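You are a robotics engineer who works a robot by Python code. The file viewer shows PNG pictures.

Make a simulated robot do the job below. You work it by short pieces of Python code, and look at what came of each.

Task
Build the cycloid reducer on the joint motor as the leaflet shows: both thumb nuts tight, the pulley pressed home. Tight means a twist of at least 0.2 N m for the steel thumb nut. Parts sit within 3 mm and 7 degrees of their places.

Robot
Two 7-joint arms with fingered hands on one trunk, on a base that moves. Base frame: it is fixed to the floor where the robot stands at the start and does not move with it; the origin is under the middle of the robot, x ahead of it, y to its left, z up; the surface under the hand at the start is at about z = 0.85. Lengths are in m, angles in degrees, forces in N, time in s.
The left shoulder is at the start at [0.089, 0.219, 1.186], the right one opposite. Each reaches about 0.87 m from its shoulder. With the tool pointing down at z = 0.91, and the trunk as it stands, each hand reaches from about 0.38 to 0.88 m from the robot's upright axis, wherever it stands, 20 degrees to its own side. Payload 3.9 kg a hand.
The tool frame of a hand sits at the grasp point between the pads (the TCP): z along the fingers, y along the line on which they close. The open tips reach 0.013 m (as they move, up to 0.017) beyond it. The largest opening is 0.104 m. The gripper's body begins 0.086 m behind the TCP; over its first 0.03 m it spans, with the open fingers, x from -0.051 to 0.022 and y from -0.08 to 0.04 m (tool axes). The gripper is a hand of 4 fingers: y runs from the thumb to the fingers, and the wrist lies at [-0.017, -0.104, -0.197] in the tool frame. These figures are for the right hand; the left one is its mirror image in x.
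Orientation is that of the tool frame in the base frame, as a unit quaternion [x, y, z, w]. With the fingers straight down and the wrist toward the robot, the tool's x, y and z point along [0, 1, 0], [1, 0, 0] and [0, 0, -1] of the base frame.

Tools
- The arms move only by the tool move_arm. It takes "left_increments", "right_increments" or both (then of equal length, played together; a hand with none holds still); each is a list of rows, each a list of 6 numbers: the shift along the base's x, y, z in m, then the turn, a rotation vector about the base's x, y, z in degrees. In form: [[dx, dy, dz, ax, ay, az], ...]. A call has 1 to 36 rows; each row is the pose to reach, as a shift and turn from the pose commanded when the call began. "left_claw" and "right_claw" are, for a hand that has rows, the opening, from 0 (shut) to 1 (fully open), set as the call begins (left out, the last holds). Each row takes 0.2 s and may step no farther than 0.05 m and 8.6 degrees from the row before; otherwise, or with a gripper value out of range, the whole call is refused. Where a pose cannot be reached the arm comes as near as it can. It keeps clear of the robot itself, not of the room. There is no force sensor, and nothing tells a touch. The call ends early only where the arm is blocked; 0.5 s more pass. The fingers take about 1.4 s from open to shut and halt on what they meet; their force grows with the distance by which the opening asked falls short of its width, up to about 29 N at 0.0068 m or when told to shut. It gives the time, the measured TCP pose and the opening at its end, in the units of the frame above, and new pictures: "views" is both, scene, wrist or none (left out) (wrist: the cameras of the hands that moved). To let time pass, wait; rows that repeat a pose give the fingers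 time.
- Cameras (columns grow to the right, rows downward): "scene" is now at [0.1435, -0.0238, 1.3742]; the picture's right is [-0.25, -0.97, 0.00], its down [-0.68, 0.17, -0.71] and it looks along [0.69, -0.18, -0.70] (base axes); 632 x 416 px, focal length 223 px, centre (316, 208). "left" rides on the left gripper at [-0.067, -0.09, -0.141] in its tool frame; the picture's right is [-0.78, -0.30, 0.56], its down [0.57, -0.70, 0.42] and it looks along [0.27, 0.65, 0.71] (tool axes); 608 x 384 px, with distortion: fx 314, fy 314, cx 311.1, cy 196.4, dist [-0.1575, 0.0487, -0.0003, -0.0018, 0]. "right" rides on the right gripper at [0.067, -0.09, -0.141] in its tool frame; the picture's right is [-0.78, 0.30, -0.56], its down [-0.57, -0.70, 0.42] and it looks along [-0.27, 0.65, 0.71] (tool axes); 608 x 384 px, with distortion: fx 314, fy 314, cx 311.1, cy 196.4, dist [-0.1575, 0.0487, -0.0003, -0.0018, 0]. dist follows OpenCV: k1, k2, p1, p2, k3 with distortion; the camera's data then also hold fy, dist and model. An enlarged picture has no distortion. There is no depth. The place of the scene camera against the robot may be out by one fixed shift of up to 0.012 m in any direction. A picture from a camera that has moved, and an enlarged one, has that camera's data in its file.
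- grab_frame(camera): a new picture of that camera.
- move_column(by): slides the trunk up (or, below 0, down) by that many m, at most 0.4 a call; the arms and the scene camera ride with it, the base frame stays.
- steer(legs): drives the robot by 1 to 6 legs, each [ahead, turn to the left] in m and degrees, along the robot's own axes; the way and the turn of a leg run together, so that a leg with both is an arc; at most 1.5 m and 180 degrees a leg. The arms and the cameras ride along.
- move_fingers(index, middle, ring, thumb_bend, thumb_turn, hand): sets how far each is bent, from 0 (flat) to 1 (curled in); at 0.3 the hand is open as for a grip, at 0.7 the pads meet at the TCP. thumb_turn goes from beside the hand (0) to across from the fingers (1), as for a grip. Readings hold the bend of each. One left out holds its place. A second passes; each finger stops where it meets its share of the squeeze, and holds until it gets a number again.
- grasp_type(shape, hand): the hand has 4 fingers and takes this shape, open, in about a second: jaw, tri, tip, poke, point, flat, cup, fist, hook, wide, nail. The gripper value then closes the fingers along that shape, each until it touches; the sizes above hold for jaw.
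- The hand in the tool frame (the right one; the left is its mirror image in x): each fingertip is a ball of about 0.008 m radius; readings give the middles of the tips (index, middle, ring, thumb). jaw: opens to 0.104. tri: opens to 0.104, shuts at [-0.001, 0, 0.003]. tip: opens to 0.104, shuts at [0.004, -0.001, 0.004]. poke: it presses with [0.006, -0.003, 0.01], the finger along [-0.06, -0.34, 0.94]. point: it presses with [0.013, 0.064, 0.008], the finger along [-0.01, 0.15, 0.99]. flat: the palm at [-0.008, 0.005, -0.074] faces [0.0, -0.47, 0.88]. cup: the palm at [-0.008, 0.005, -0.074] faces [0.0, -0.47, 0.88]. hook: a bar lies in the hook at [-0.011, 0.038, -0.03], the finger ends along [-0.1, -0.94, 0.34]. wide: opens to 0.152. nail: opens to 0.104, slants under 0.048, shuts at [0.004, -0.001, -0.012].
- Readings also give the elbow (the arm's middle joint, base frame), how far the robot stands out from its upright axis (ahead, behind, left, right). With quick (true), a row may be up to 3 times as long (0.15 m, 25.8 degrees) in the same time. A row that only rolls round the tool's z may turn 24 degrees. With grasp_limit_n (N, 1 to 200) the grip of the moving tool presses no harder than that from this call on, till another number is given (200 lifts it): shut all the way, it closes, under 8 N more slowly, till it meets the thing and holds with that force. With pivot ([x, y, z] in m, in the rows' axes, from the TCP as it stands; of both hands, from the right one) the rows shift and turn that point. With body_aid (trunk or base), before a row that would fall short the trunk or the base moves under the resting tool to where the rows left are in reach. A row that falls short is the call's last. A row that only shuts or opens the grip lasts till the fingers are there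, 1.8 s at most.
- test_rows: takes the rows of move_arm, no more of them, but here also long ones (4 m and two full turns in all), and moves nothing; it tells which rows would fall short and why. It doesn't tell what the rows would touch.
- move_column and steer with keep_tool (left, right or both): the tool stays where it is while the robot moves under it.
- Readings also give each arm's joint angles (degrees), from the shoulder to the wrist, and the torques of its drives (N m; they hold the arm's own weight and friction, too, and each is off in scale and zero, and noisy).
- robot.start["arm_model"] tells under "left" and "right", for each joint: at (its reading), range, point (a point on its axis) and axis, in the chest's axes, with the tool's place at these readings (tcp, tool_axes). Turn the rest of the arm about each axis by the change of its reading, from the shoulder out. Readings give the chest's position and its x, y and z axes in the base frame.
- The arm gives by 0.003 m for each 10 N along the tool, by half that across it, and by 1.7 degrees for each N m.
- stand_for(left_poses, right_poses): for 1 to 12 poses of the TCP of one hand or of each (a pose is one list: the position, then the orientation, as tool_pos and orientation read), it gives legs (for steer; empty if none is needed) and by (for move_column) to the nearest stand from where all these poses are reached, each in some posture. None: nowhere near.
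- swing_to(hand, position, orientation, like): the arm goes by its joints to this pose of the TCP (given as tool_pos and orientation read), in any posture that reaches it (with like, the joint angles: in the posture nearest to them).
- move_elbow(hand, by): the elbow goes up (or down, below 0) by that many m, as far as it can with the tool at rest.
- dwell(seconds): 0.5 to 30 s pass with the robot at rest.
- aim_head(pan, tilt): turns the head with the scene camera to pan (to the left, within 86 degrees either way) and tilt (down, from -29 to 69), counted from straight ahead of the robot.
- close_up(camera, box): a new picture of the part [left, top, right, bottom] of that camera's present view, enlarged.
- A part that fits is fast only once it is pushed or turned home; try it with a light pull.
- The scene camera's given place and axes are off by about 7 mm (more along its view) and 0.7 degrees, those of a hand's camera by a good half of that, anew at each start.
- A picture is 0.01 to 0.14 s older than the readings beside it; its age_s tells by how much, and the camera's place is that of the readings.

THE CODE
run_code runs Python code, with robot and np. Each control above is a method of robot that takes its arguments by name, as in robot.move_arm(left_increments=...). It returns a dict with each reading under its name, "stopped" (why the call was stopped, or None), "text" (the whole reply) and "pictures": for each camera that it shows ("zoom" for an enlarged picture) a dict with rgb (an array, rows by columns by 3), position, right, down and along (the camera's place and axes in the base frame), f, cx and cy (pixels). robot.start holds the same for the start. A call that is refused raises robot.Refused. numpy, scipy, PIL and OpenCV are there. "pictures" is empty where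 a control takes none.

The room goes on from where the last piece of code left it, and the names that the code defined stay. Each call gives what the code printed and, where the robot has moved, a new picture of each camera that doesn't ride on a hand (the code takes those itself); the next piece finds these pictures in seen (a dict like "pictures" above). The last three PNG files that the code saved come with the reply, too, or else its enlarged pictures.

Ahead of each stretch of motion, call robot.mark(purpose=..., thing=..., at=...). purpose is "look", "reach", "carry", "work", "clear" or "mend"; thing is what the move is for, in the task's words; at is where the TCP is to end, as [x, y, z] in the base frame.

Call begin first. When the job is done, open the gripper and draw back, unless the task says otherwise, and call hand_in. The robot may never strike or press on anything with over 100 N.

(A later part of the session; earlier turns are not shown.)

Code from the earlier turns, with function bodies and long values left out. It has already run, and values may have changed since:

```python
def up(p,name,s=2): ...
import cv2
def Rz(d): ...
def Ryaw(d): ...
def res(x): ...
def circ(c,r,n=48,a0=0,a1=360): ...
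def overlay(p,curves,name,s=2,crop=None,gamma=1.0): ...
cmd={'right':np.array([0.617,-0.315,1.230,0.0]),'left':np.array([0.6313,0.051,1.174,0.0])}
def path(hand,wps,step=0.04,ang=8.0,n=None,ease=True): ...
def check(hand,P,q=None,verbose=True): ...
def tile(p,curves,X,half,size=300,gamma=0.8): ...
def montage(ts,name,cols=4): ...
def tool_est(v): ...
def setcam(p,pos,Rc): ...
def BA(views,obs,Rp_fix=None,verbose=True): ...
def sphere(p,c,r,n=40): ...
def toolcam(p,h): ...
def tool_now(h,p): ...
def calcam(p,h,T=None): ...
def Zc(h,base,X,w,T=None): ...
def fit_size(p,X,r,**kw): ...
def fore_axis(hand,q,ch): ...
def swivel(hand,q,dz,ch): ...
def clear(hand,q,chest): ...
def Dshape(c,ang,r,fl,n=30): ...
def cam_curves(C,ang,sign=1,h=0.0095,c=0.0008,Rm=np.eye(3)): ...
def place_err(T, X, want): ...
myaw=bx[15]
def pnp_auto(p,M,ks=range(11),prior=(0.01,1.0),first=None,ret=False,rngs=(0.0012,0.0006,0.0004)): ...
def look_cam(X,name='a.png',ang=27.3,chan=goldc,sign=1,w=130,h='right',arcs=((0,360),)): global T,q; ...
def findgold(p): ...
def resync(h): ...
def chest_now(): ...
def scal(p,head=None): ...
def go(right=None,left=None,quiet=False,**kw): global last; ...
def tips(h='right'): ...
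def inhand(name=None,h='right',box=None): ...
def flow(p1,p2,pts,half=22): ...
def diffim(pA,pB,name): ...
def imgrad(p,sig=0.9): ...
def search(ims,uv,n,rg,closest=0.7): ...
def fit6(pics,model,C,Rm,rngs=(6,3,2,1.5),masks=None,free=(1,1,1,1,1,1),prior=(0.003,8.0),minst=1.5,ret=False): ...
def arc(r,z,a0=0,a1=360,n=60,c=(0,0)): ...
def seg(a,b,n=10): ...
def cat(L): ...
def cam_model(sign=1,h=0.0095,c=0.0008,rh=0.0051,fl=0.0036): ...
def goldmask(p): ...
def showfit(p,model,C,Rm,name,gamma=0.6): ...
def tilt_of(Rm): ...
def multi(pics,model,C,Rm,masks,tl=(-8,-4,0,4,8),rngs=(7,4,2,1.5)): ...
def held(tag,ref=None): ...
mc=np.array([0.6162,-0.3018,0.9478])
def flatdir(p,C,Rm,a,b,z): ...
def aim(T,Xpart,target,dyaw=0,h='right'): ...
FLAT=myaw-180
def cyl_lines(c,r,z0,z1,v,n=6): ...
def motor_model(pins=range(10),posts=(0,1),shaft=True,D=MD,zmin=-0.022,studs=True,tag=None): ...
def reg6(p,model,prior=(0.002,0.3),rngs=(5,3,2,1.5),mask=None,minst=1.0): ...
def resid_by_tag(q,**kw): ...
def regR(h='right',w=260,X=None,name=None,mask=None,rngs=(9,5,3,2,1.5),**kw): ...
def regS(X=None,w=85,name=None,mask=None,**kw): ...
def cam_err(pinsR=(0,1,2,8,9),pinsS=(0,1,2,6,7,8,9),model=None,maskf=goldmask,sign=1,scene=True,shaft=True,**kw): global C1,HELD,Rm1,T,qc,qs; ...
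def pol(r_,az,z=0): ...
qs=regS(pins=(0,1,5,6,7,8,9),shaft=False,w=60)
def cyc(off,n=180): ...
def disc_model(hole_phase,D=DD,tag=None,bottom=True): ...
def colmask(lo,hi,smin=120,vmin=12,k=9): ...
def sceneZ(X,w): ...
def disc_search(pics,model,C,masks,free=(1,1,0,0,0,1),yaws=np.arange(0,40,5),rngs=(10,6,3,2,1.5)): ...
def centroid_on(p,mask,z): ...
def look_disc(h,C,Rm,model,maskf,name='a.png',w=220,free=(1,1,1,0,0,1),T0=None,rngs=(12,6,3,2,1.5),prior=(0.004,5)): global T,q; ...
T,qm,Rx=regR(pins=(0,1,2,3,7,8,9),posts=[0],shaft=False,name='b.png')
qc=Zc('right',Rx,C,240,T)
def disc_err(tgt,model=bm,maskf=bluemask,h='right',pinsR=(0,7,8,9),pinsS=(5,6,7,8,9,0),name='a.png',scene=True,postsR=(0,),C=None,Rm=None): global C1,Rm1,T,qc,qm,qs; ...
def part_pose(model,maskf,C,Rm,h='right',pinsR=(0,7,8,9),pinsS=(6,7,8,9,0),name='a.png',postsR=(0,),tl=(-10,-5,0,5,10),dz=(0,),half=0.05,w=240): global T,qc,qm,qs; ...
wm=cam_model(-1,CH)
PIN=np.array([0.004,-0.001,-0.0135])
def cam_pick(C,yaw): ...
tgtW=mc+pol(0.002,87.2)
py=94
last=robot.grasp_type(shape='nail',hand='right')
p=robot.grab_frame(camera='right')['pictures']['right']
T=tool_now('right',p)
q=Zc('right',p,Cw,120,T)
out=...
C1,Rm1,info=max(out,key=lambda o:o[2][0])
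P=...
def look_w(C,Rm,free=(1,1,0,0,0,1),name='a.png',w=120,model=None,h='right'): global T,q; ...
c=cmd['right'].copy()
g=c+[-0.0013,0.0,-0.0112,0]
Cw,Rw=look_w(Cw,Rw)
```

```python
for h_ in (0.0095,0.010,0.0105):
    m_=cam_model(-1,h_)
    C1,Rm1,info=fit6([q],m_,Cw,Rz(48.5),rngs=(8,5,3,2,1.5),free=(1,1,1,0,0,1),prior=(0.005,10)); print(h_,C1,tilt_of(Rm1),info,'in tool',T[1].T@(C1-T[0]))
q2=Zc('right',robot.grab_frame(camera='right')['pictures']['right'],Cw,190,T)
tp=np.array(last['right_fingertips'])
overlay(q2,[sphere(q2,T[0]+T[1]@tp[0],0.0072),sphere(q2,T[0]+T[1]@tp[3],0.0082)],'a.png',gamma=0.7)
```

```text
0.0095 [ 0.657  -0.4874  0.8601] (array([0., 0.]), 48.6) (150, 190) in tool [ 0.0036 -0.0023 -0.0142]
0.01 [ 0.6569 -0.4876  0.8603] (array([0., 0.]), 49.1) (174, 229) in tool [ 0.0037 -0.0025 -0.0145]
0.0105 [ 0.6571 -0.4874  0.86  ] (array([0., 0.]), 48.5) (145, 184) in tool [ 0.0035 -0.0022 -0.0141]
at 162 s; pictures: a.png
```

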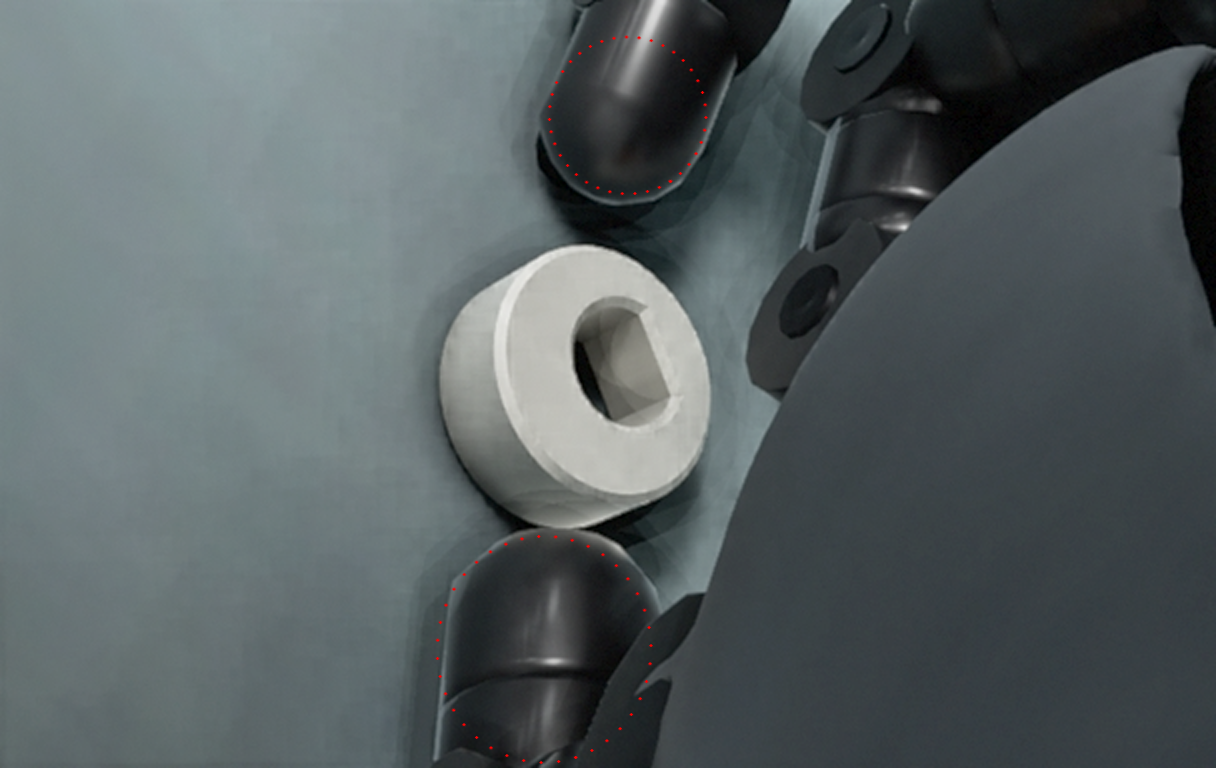

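```python
wm=cam_model(-1,0.010); Cw=np.array([0.6569,-0.4876,0.8603]); Rw=Rz(49)
r=go(right=[cmd['right'].copy()],right_claw=0.0,grasp_limit_n=2); tips()
Cw,Rw=look_w(Cw,Rw,free=(1,1,1,1,1,1),name='b.png')
```

```text
right t 162.6 cmd [ 0.6594 -0.485   0.8458 94.    ] err mm [ 1.5 -0.1  0. ] rot [-0.12  0.11  0.01] grip 0.0215 tau [13.27, 12.14, 6.03, 3.59, 0.07, -0.13, 0.03]
  tips [[0.0087, 0.015, -0.0118], [-0.0112, -0.0029, -0.0456], [-0.03, -0.0068, -0.0543], [-0.0007, -0.02, -0.0128]] [0.73, 0.93, 0.95, 0.5, 1.0]
tool [ 0.6605 -0.4847  0.846 ] part [ 0.6568 -0.4865  0.8604] (array([-0.1, -0.1]), 50.0) (157, 199) in tool [ 0.0038 -0.0016 -0.0144]
at 163 s; pictures: scene, b.png
```

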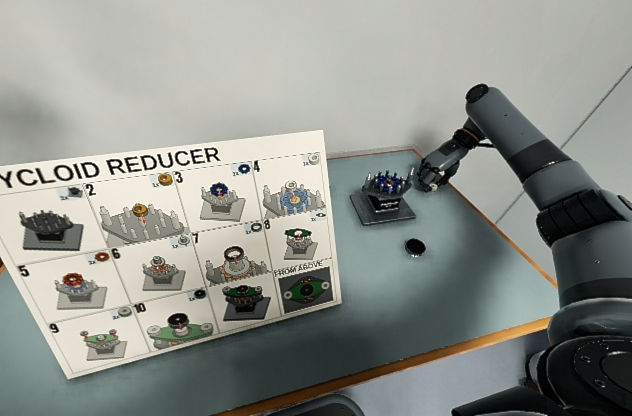

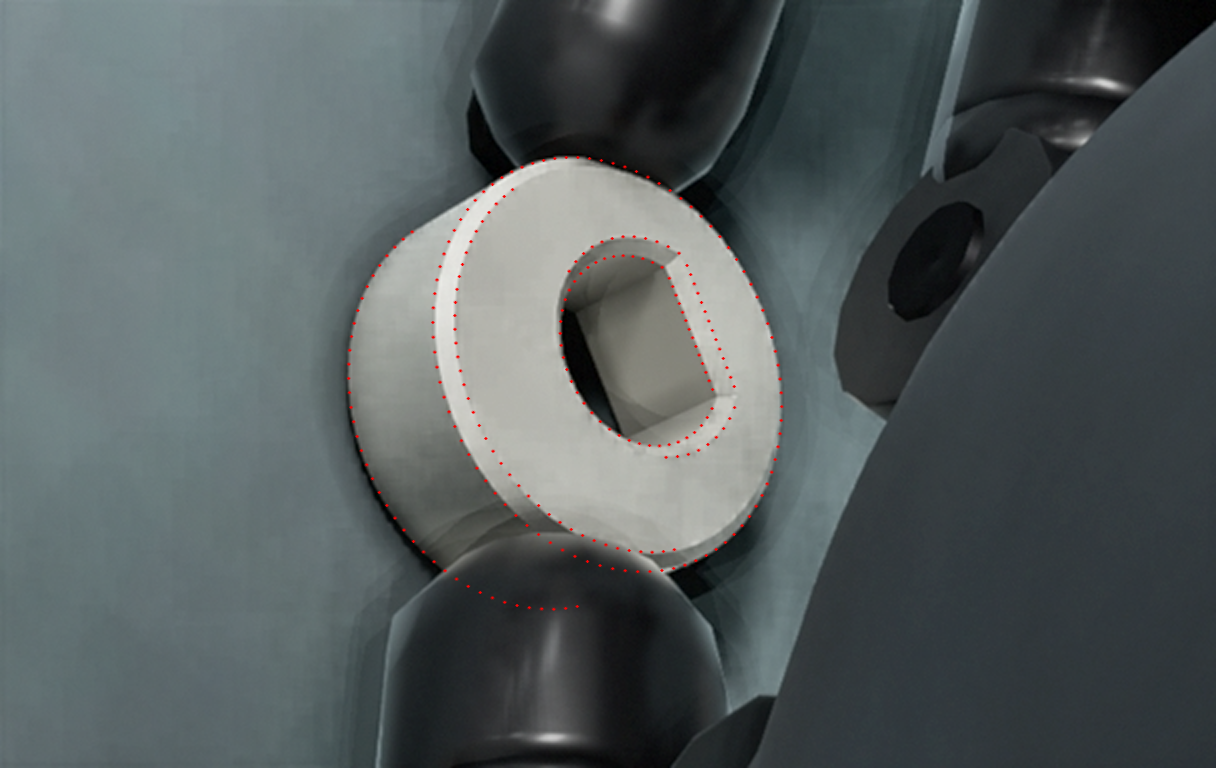

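```python
robot.mark(purpose='carry',thing='white cam',at=[0.614,-0.303,0.94])
c=cmd['right'].copy()
r=go(right=[c+[0,0,z,0] for z in (0.003,0.009,0.017,0.025)]); tips()
Cw,Rw=look_w(Cw+[0,0,0.025],Rw,free=(1,1,1,1,1,1),name='b.png')
```

```text
right t 163.9 cmd [ 0.6594 -0.485   0.8708 94.    ] err mm [ 2.6  0.8 -0.6] rot [-0.11 -0.    0.01] grip 0.0182 tau [13.28, 12.66, 6.33, 3.56, 0.13, -0.16, 0.08]
  tips [[0.0087, 0.015, -0.0118], [-0.0106, -0.0027, -0.0506], [-0.0306, -0.0073, -0.057], [0.0002, -0.0187, -0.0128]] [0.73, 0.95, 0.97, 0.5, 1.0]
tool [ 0.6615 -0.4845  0.8701] part [ 0.6581 -0.4862  0.8843] (array([-0.8,  1.7]), 51.6) (154, 195) in tool [ 0.0035 -0.0016 -0.0142]
at 164 s; pictures: scene, b.png
```

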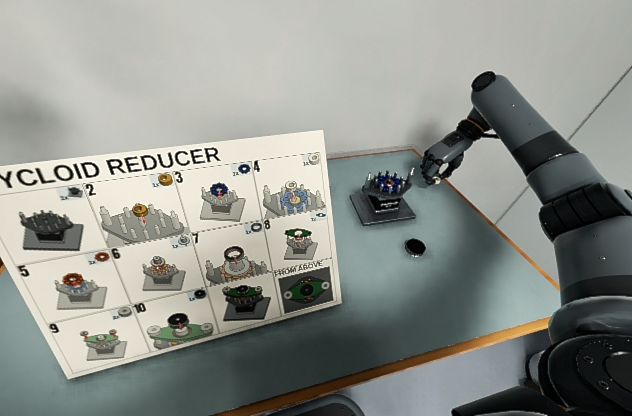

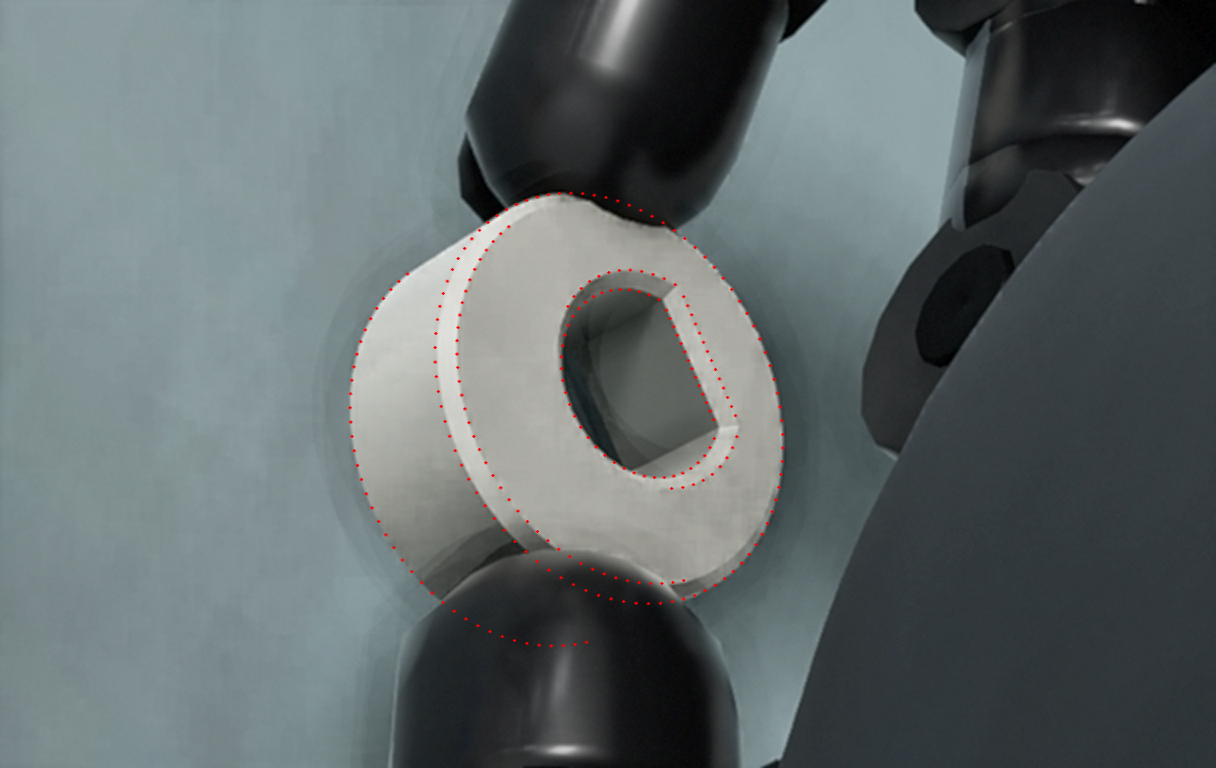

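```python
HELD=(T[1].T@(Cw-T[0]),T[1].T@Rw)
yaw=FLAT-(tilt_of(Rw)[1]-94); print(yaw)
g=np.r_[tgtW+[0,0,0.0092+0.0095+0.006]-Ryaw(yaw)@HELD[0],yaw]; print(g)
P=path('right',[[0.658,-0.478,0.915,82],[0.645,-0.43,0.975,40],[0.625,-0.35,0.988,-15],[g[0]+0.001,g[1]-0.006,0.978,yaw+7],g],step=0.03,ang=8.2)
print(np.round(P,3)); check('right',P)
r=go(right=P); tips()
def whitemask(p):
    hsv=cv2.cvtColor(p['rgb'],cv2.COLOR_RGB2HSV); m=((hsv[...,1]<45)&(hsv[...,2]>120)).astype(np.uint8)
    return cv2.dilate(cv2.morphologyEx(m,cv2.MORPH_OPEN,np.ones((5,5),np.uint8)),np.ones((9,9),np.uint8))
p=robot.grab_frame(camera='right')['pictures']['right']; T=tool_now('right',p); q=Zc('right',p,mc,240,T); up(q,'b.png')
s=sceneZ(mc,85); up(s,'c.png')
```

```text
-50.404713450643435
[  0.6146  -0.3032   0.9583 -50.4047]
[[  0.659  -0.483   0.886  90.327]
 [  0.658  -0.479   0.913  82.886]
 [  0.657  -0.472   0.93   75.091]
 [  0.654  -0.464   0.944  67.296]
 [  0.652  -0.455   0.957  59.502]
 [  0.649  -0.445   0.966  51.707]
 [  0.646  -0.435   0.973  43.912]
 [  0.644  -0.425   0.977  36.117]
 [  0.641  -0.414   0.98   28.322]
 [  0.638  -0.403   0.982  20.528]
 [  0.635  -0.392   0.984  12.733]
 [  0.632  -0.38    0.986   4.938]
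 [  0.629  -0.368   0.987  -2.857]
 [  0.627  -0.356   0.988 -10.651]
 [  0.624  -0.345   0.988 -18.446]
 [  0.621  -0.333   0.987 -26.241]
 [  0.618  -0.321   0.984 -34.036]
 [  0.616  -0.311   0.979 -41.83 ]
 [  0.615  -0.305   0.968 -47.677]
 [  0.615  -0.303   0.958 -50.405]]
right 20 rows; min clearance {'fore': 0.114, 'wrist': 0.114, 'upper': 0.312, 'hand': 0.123, 'cam': 0.09, 'low': 1.024, 'motor': 0.197} end q [-24. 138.  30. 130.  86. -71. 113.] elbow [ 0.2576 -0.4196  1.268 ]
right t 168.3 cmd [  0.6146  -0.3032   0.9583 -50.4047] err mm [ 1.2 -1.1 -0.2] rot [-0.11 -0.04  0.14] grip 0.0177 tau [8.74, 3.08, 4.87, -4.9, -0.86, -0.17, 0.07]
  tips [[0.0087, 0.015, -0.0118], [-0.0106, -0.0027, -0.0506], [-0.0306, -0.0073, -0.057], [0.0002, -0.0187, -0.0128]] [0.73, 0.95, 0.97, 0.5, 1.0]
at 168 s; pictures: scene, b.png, c.png
```

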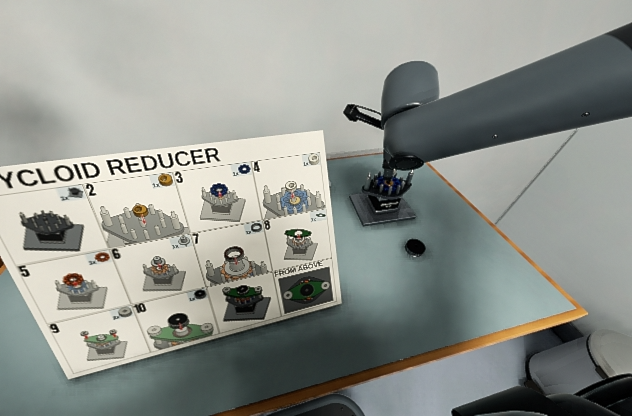

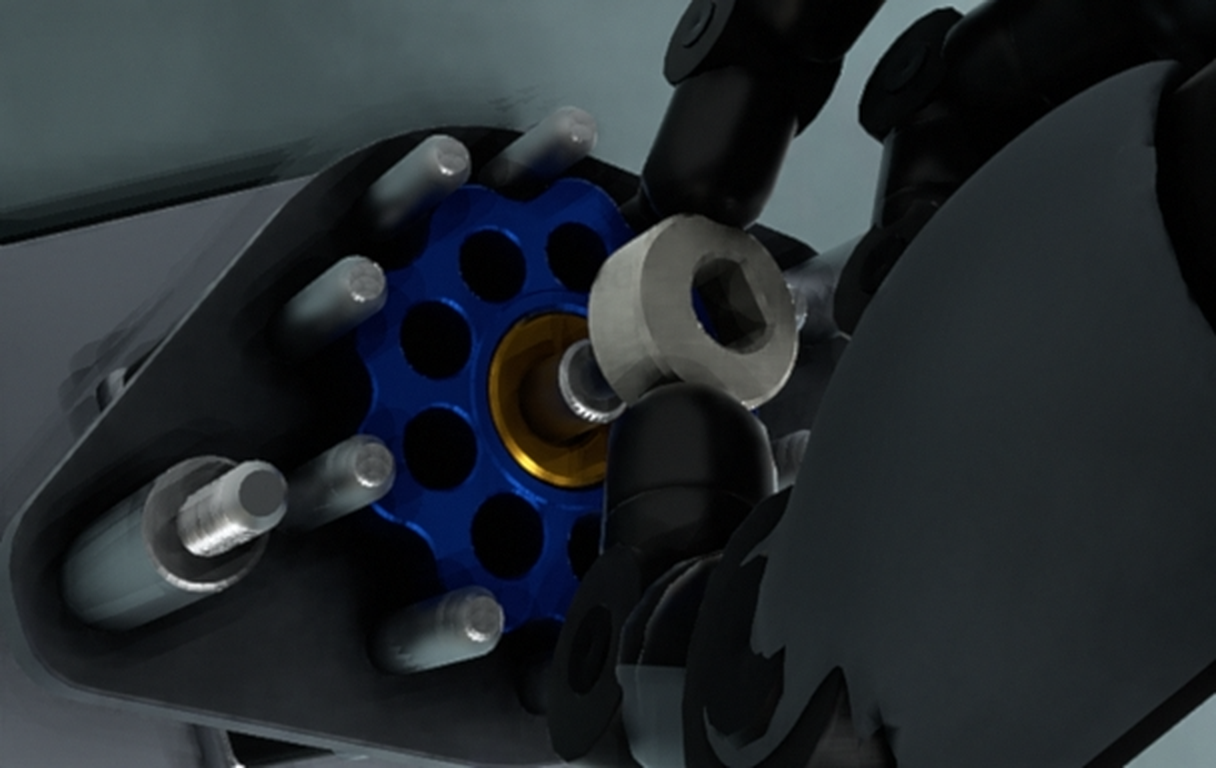

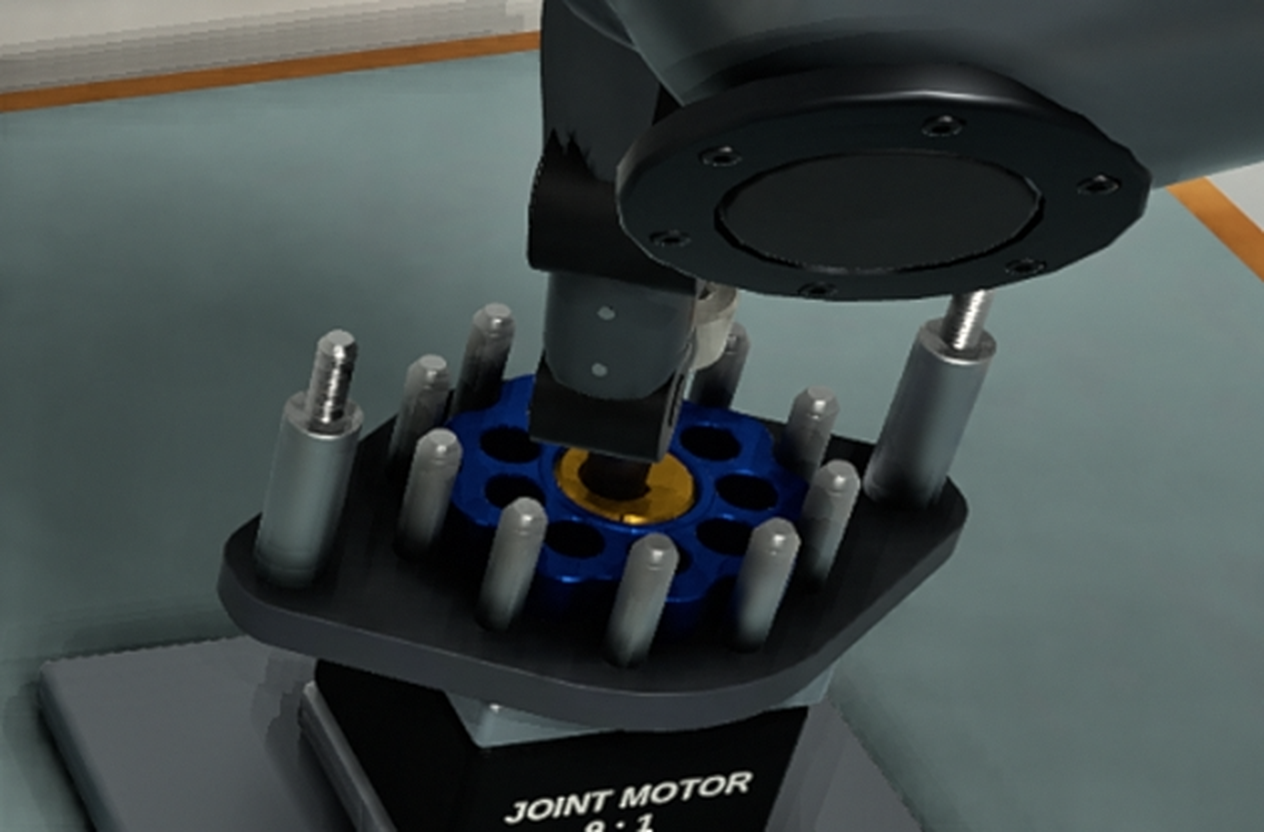

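```python
old=[qc,qs]
G0=mc+pol(0.002,FLAT)+[0,0,-0.022+0.0092]
gm10=cam_model(1,0.010)
C1,Rm1,info=fit6(old,gm10,G0,Rz(FLAT),rngs=(4,3,2,1.5),masks=[goldmask(p) for p in old],free=(1,1,1,0,0,1),prior=(0.002,10)); print('gold',(C1-mc)*1e3,tilt_of(Rm1),info)
def white_err(pins=(0,1,2,3,9),name='a.png',shaft=False,free=(1,1,1,1,1,1)):
    global T,qm,qw,Cw,Rw
    T,qm,Rx=regR(pins=pins,posts=[0],shaft=shaft,w=240)
    C=T[0]+T[1]@HELD[0]; Rm=T[1]@HELD[1]; qw=Zc('right',Rx,C,120,T)
    out=[fit6([qw],wm,C+[a,b,0],Rm,rngs=(8,5,3,2,1.5),free=free,prior=(0.0015,5),minst=0.8) for a,b in ((0,0),(0.001,0),(-0.001,0),(0,0.001),(0,-0.001))]
    Cw,Rw,info=max(out,key=lambda o:o[2][0]); print('cam',tilt_of(Rw),info,'in tool',T[1].T@(Cw-T[0]))
    Hb=Cw+Rw@[0.002,0,-0.0092]; print('hole bottom - shaft',np.round((Hb-mc)*1e3,2))
    mm=motor_model()
    montage([tile(qw,[Cw+wm(Rw.T@(qw['position']-Cw))[0]@Rw.T],Cw,0.022,640,0.6),tile(qm,[(mc+mm(Rz(-myaw)@(qm['position']-mc))[0]@Rz(myaw).T,1)],mc,0.055,640,0.6)],name,2)
    return Hb-mc
e=white_err()
mm=motor_model(pins=[],posts=[])
montage([tile(p,[C1+gm10(Rm1.T@(p['position']-C1))[0]@Rm1.T,(mc+mm(Rz(-myaw)@(p['position']-mc))[0]@Rz(myaw).T,1)],mc-[0,0,0.006],0.016,640,0.6) for p in old],'b.png',2)
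```

```text
gold [ -0.475   -1.8072 -12.8798] (array([0., 0.]), -92.5) (202, 215)
reg right (152, 165) tool [ 0.616  -0.3046  0.9572] vs read [ 0.7 -1.2 -0.4] vs cmd [ 1.4 -1.3 -1.2] rot [-0.74 -0.03  0.03]
cam (array([1.5, 0. ]), -90.9) (158, 183) in tool [ 0.0033 -0.0019 -0.0147]
hole bottom - shaft [ 0.87 -0.99 14.87]
at 168 s; pictures: a.png, b.png
```

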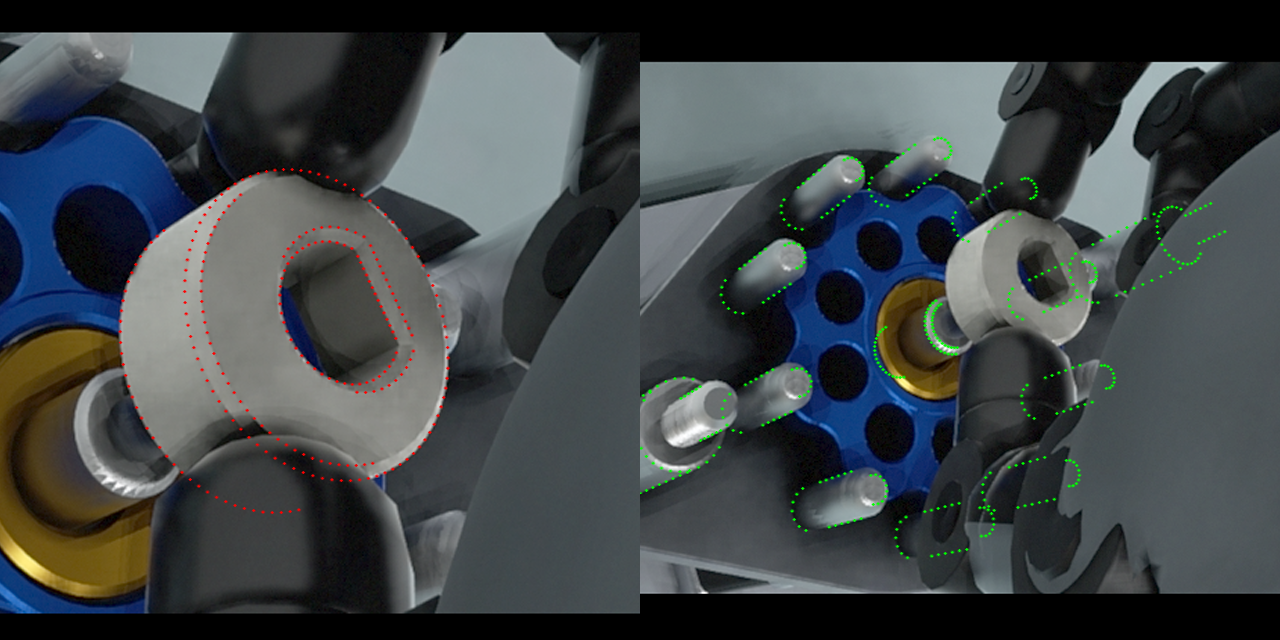

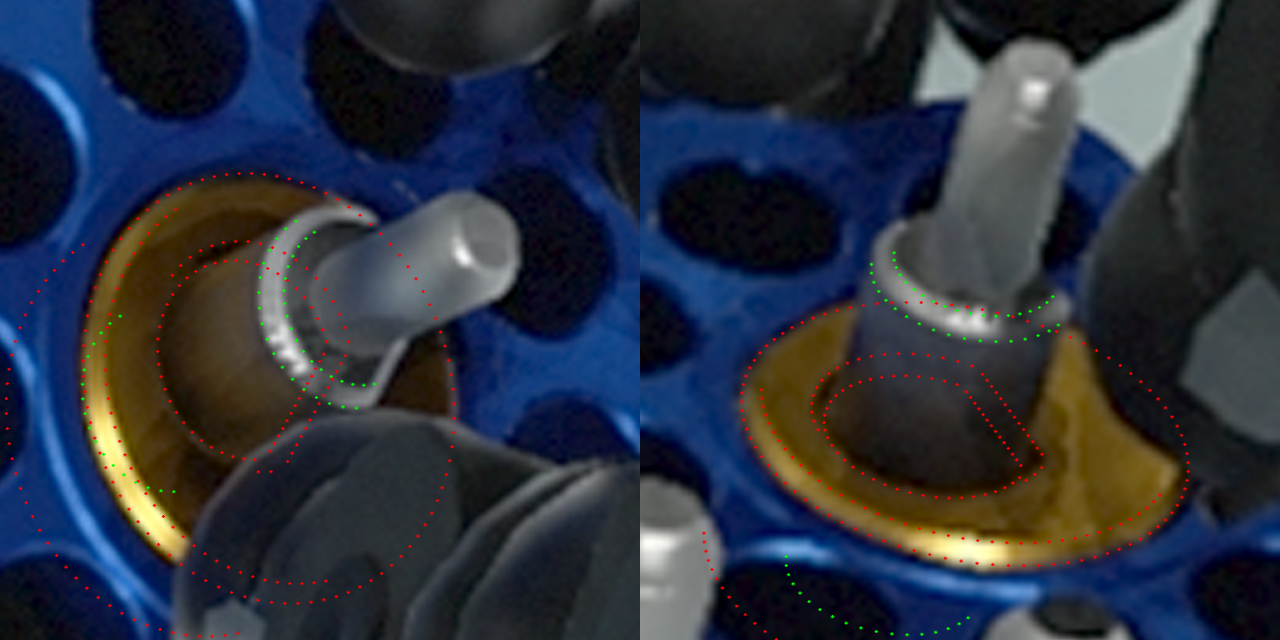

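```python
SH=mc+[-0.0002,0.0001,0]
def step_w(e,dz,gain=0.7,dyaw=0,n=3):
    c=cmd['right'].copy(); d=-(e-(SH-mc))*gain; d[2]=0
    piv=mc-T[0]; piv[2]=0; d=d+piv-Rz(dyaw)@piv
    P=[c+np.r_[d[:2]*min(1,1.6*f),dz*f,dyaw*min(1,1.6*f)] for f in ([1] if n==1 else [0.55,1] if n==2 else [0.4,0.8,1])]
    return go(right=P)
r=step_w(e,-0.0135,0.7,-1.8); tips()
e=white_err()
```

```text
right t 169.2 cmd [  0.6138  -0.3025   0.9448 -52.2047] err mm [ 1.9  2.1 -1.4] rot [-0.07 -0.15  0.02] grip 0.0177 tau [8.81, 3.52, 5.0, -4.48, -1.07, -0.2, 0.04]
  tips [[0.0087, 0.015, -0.0118], [-0.0106, -0.0027, -0.0506], [-0.0306, -0.0073, -0.057], [0.0002, -0.0187, -0.0128]] [0.73, 0.95, 0.97, 0.5, 1.0]
reg right (146, 165) tool [ 0.6157 -0.3022  0.943 ] vs read [ 0.  -1.8 -0.5] vs cmd [ 1.9  0.3 -1.9] rot [-0.83  0.03 -0.04]
cam (array([1.6, 0. ]), -93.4) (165, 198) in tool [ 0.0033 -0.0019 -0.0147]
hole bottom - shaft [0.56 1.41 0.69]
at 169 s; pictures: scene, a.png
```

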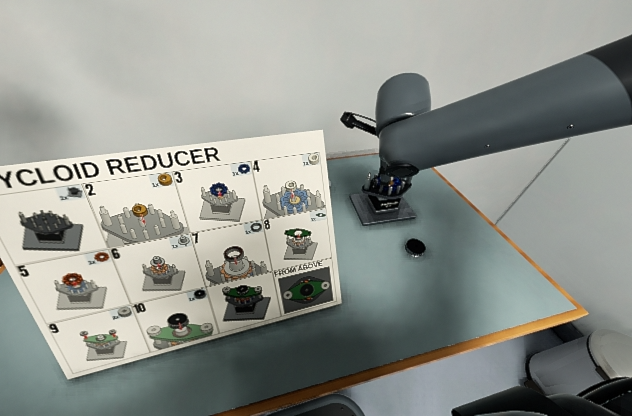

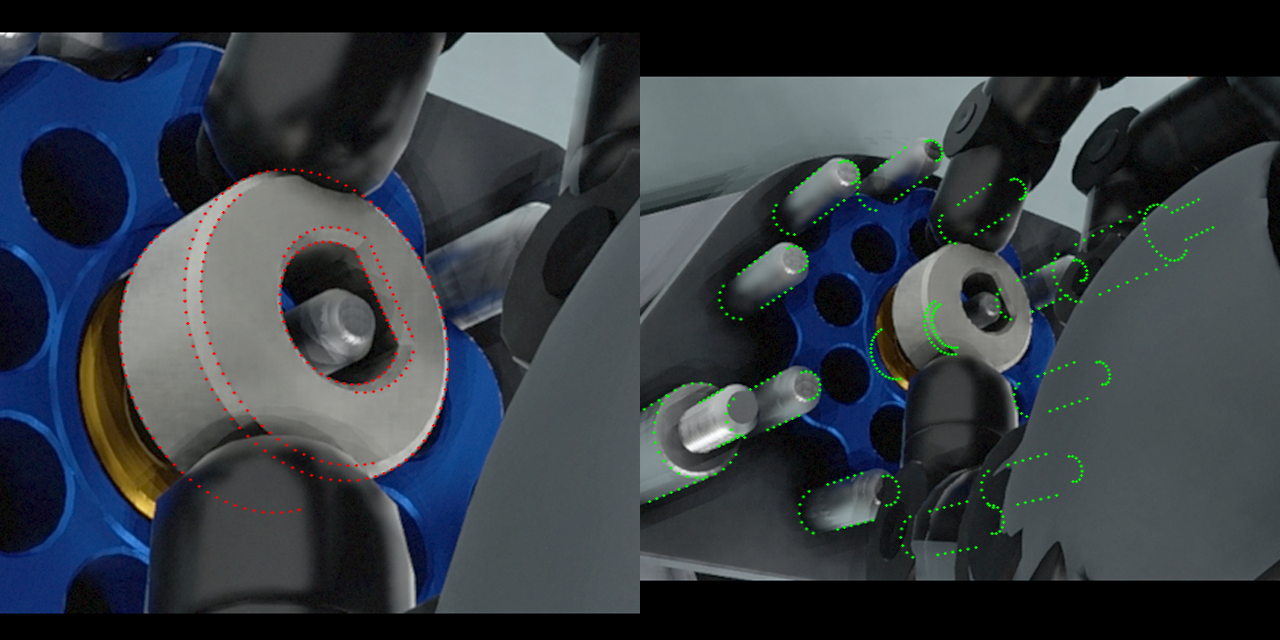

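```python
r=step_w(e,-0.002,0.95,0.3,n=2); tips()
e=white_err()
pil=[(circ(SH+[0,0,0.0095],0.0015),1),(circ(SH+[0,0,0.0083],0.0025),2)]
overlay(qw,[Cw+wm(Rw.T@(qw['position']-Cw))[0]@Rw.T]+pil,'b.png',gamma=0.6)
```

```text
right t 170.0 cmd [  0.6131  -0.3037   0.9428 -51.9047] err mm [ 0.9 -0.4 -0.3] rot [-0.07 -0.15 -0.28] grip 0.0177 tau [9.06, 2.77, 5.34, -4.07, -1.09, -0.21, 0.03]
  tips [[0.0087, 0.015, -0.0118], [-0.0106, -0.0027, -0.0506], [-0.0306, -0.0073, -0.057], [0.0002, -0.0187, -0.0128]] [0.73, 0.95, 0.97, 0.5, 1.0]
reg right (146, 163) tool [ 0.6152 -0.3051  0.9413] vs read [ 1.3 -1.5 -1.4] vs cmd [ 2.2 -1.4 -1.5] rot [-0.78  0.02 -0.31]
cam (array([1.5, 0.1]), -93.1) (157, 193) in tool [ 0.0033 -0.0019 -0.0147]
hole bottom - shaft [ 0.11 -1.58 -0.99]
at 170 s; pictures: scene, a.png, b.png
```

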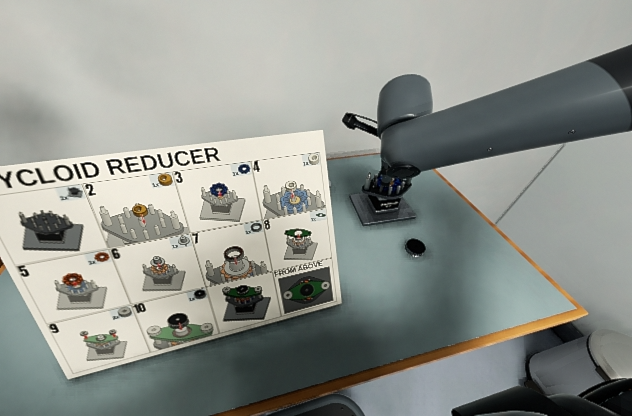

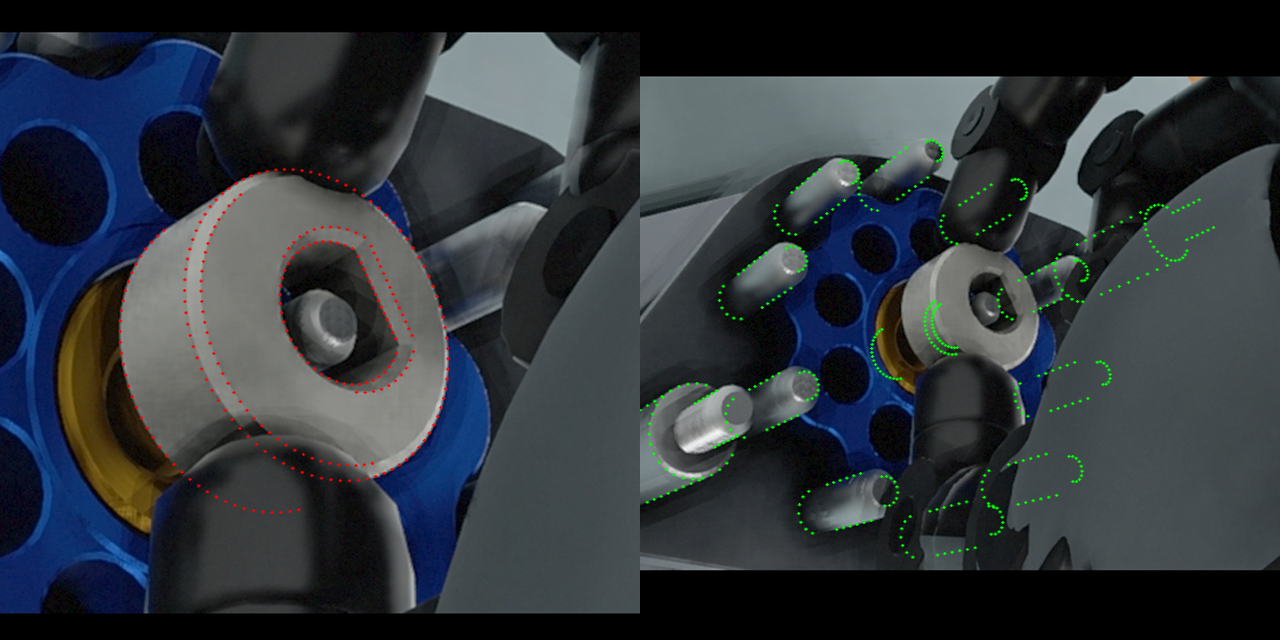

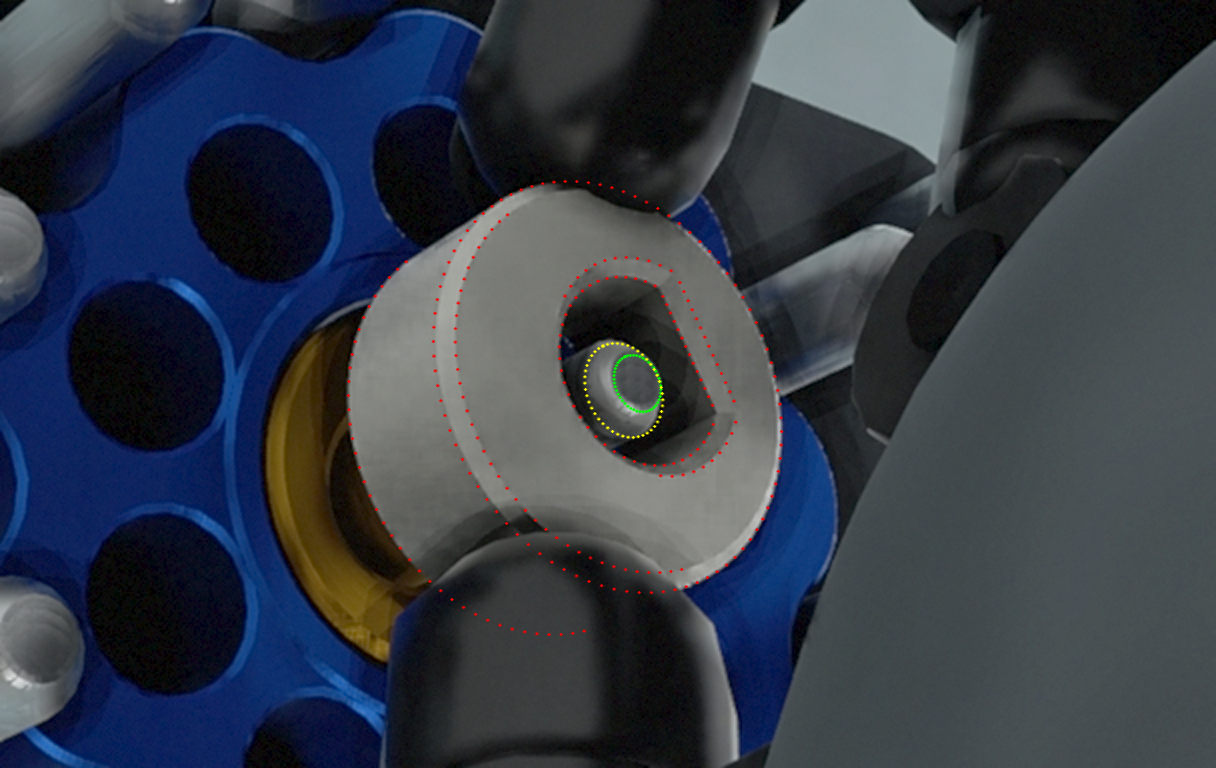

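```python
c=cmd['right'].copy()
r=go(right=[c+[-0.0002,0.0007,-0.0006,0.2],c+[-0.0002,0.0007,-0.0012,0.2]]); tips()
e=white_err()
```

```text
right t 170.6 cmd [  0.6129  -0.303    0.9416 -51.7047] err mm [ 0.6 -0.2 -0.3] rot [-0.07 -0.15  0.24] grip 0.0177 tau [8.71, 2.81, 5.65, -4.07, -1.07, -0.21, -0.01]
  tips [[0.0087, 0.015, -0.0118], [-0.0106, -0.0027, -0.0506], [-0.0306, -0.0073, -0.057], [0.0002, -0.0187, -0.0128]] [0.73, 0.95, 0.97, 0.5, 1.0]
reg right (150, 167) tool [ 0.6146 -0.3038  0.9403] vs read [ 1.4 -1.  -1.1] vs cmd [ 1.7 -0.8 -1.4] rot [-0.74 -0.03 -0.04]
cam (array([1.5, 0.1]), -92.1) (160, 198) in tool [ 0.0033 -0.0019 -0.0147]
hole bottom - shaft [-0.52 -0.25 -2.12]
at 171 s; pictures: scene, a.png
```

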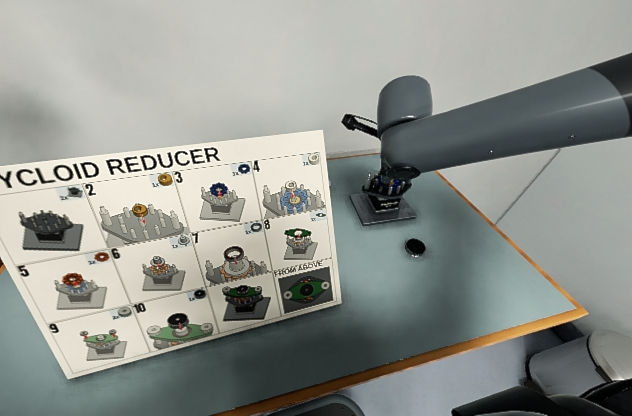

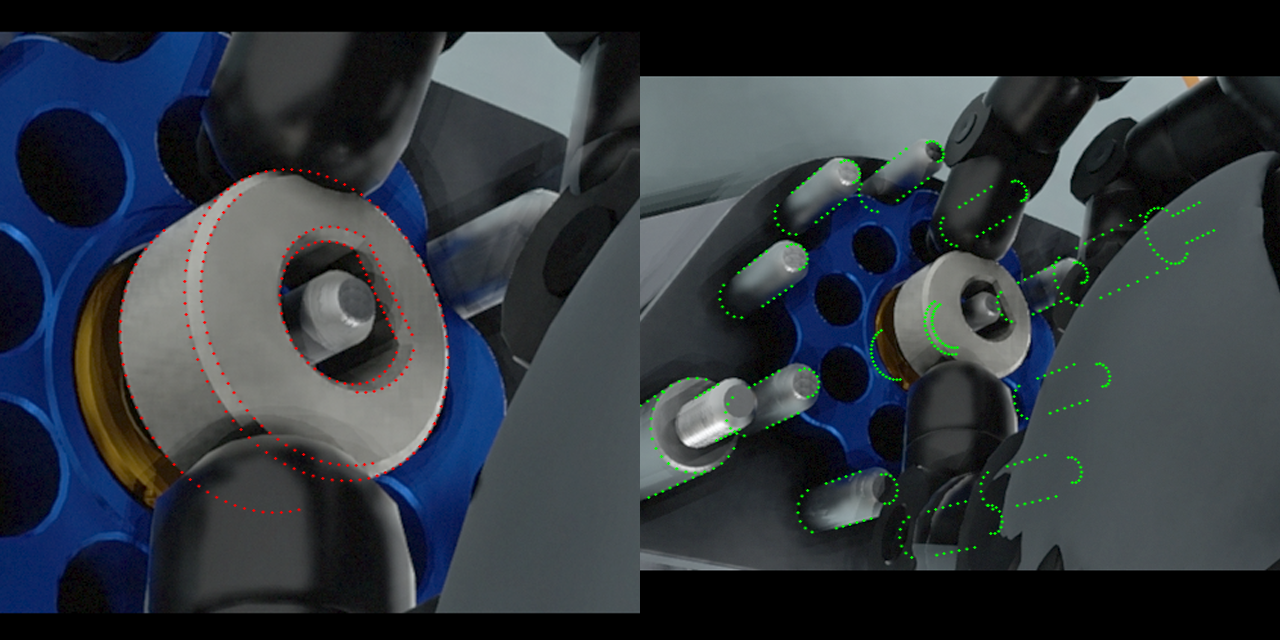

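```python
c=cmd['right'].copy()
r=go(right=[c+[0.0002,0.0001,-z,0] for z in (0.0012,0.0026,0.004)]); tips()
e=white_err()
```

```text
right t 171.4 cmd [  0.6131  -0.3029   0.9376 -51.7047] err mm [1.5 0.7 1.1] rot [-0.07 -0.15  0.24] grip 0.0177 tau [8.2, 2.86, 5.74, -3.25, -0.89, -0.1, 0.01]
  tips [[0.0087, 0.015, -0.0118], [-0.0106, -0.0027, -0.0506], [-0.0306, -0.0073, -0.057], [-0.0003, -0.0193, -0.0144]] [0.73, 0.95, 0.97, 0.5, 1.0]
reg right (153, 166) tool [ 0.6147 -0.3036  0.9378] vs read [ 0.7 -1.4 -0.5] vs cmd [ 1.7 -0.6  0.2] rot [-0.77  0.    0.01]
cam (array([-0.1, -3. ]), -90.8) (149, 166) in tool [ 0.0031 -0.0018 -0.0148]
hole bottom - shaft [-0.15  0.32 -4.57]
at 171 s; pictures: scene, a.png
```

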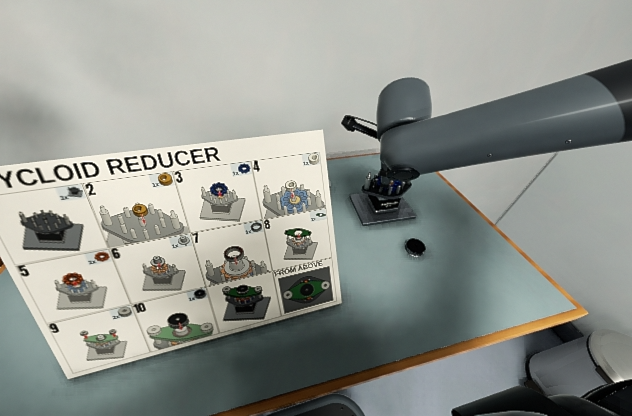

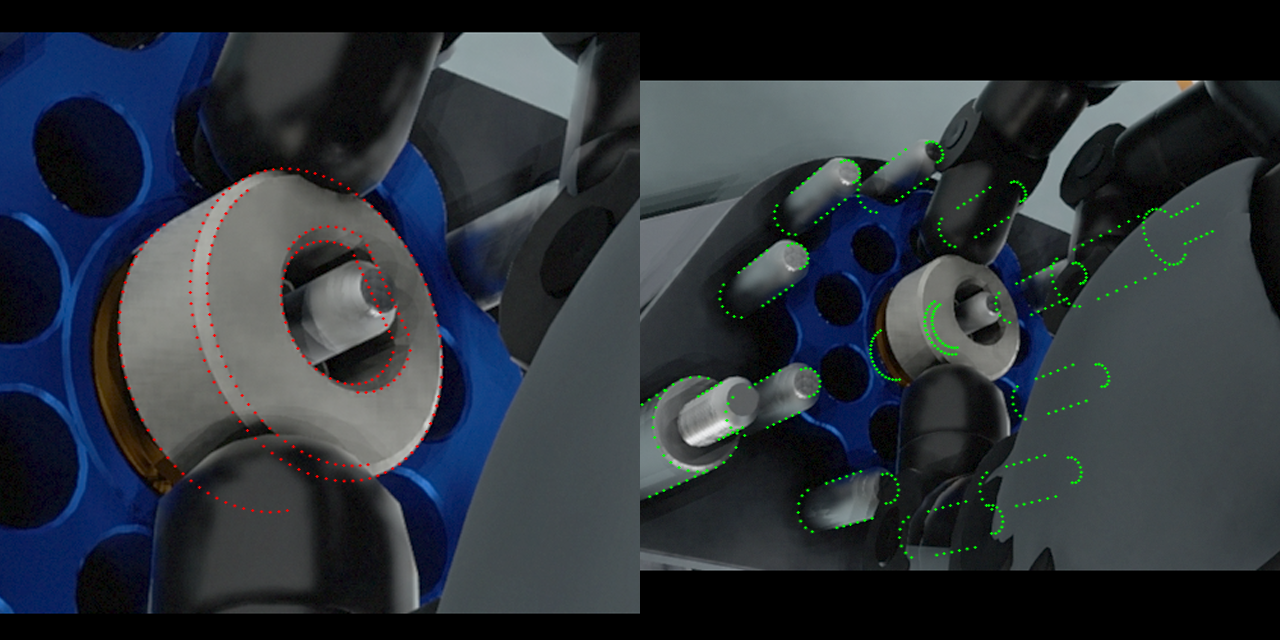

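```python
c=cmd['right'].copy()
r=go(right=[c+[0.0002,0.0005,-0.0008,-0.5],c+[0.0002,0.0005,-0.002,-0.8]]); tips()
HELD=(T[1].T@(Cw-T[0]),T[1].T@Rw)
e=white_err()
```

```text
right t 172.1 cmd [  0.6133  -0.3024   0.9356 -52.5047] err mm [0.4 0.2 2.6] rot [ 0.25 -0.03  0.06] grip 0.0177 tau [6.87, 3.08, 5.66, -2.65, -0.61, 0.39, 0.08]
  tips [[0.0087, 0.015, -0.0118], [-0.0106, -0.0027, -0.0506], [-0.0306, -0.0073, -0.057], [-0.0009, -0.0187, -0.0135]] [0.73, 0.95, 0.97, 0.5, 1.0]
reg right (140, 161) tool [ 0.6145 -0.3032  0.937 ] vs read [ 1.9 -0.8 -1. ] vs cmd [ 1.2 -0.8  1.3] rot [-0.52  0.08  0.09]
cam (array([-0.6, -4.9]), -89.4) (156, 178) in tool [ 0.0029 -0.0015 -0.015 ]
hole bottom - shaft [-0.18  0.49 -5.14]
at 172 s; pictures: scene, a.png
```

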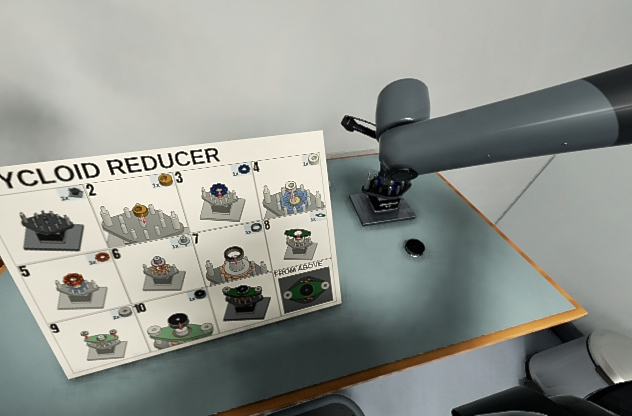

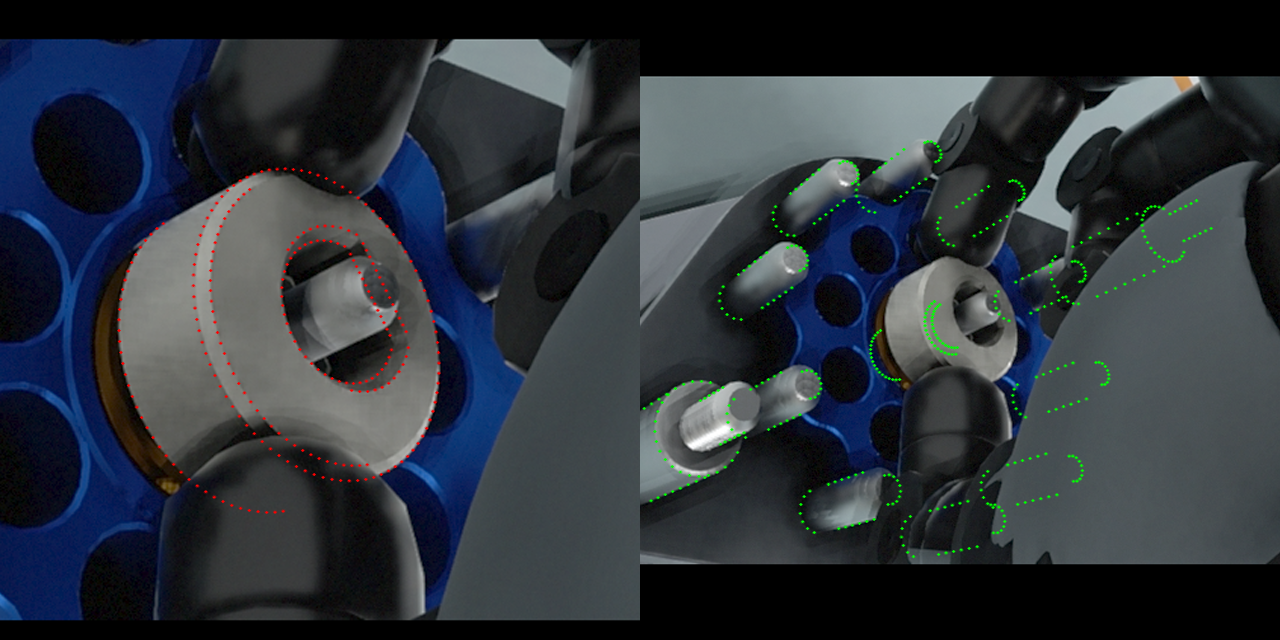

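```python
robot.mark(purpose='clear',thing='white cam',at=[0.613,-0.302,0.942])
c=cmd['right'].copy()
r=go(right=[c+[0,0,0.002,0],c+[0,0,0.0025,0],c+[0,0,0.004,0],c+[0,0,0.006,0]],right_claw=0.29); tips()
p=robot.grab_frame(camera='right')['pictures']['right']; T=tool_now('right',p); q=Zc('right',p,mc,200,T); overlay(q,[],'b.png',gamma=0.6)
```

```text
right t 173.4 cmd [  0.6133  -0.3024   0.9416 -52.5047] err mm [ 1.2 -0.5  0.2] rot [ 0.15 -0.07  0.21] grip 0.0337 tau [8.52, 2.84, 6.3, -2.77, -0.77, 0.25, 0.09]
  tips [[0.0091, 0.0218, -0.0106], [-0.0108, -0.0028, -0.0464], [-0.0299, -0.0068, -0.0545], [-0.0006, -0.0268, -0.0131]] [0.7, 0.93, 0.95, 0.46, 1.0]
at 173 s; pictures: scene, b.png
```

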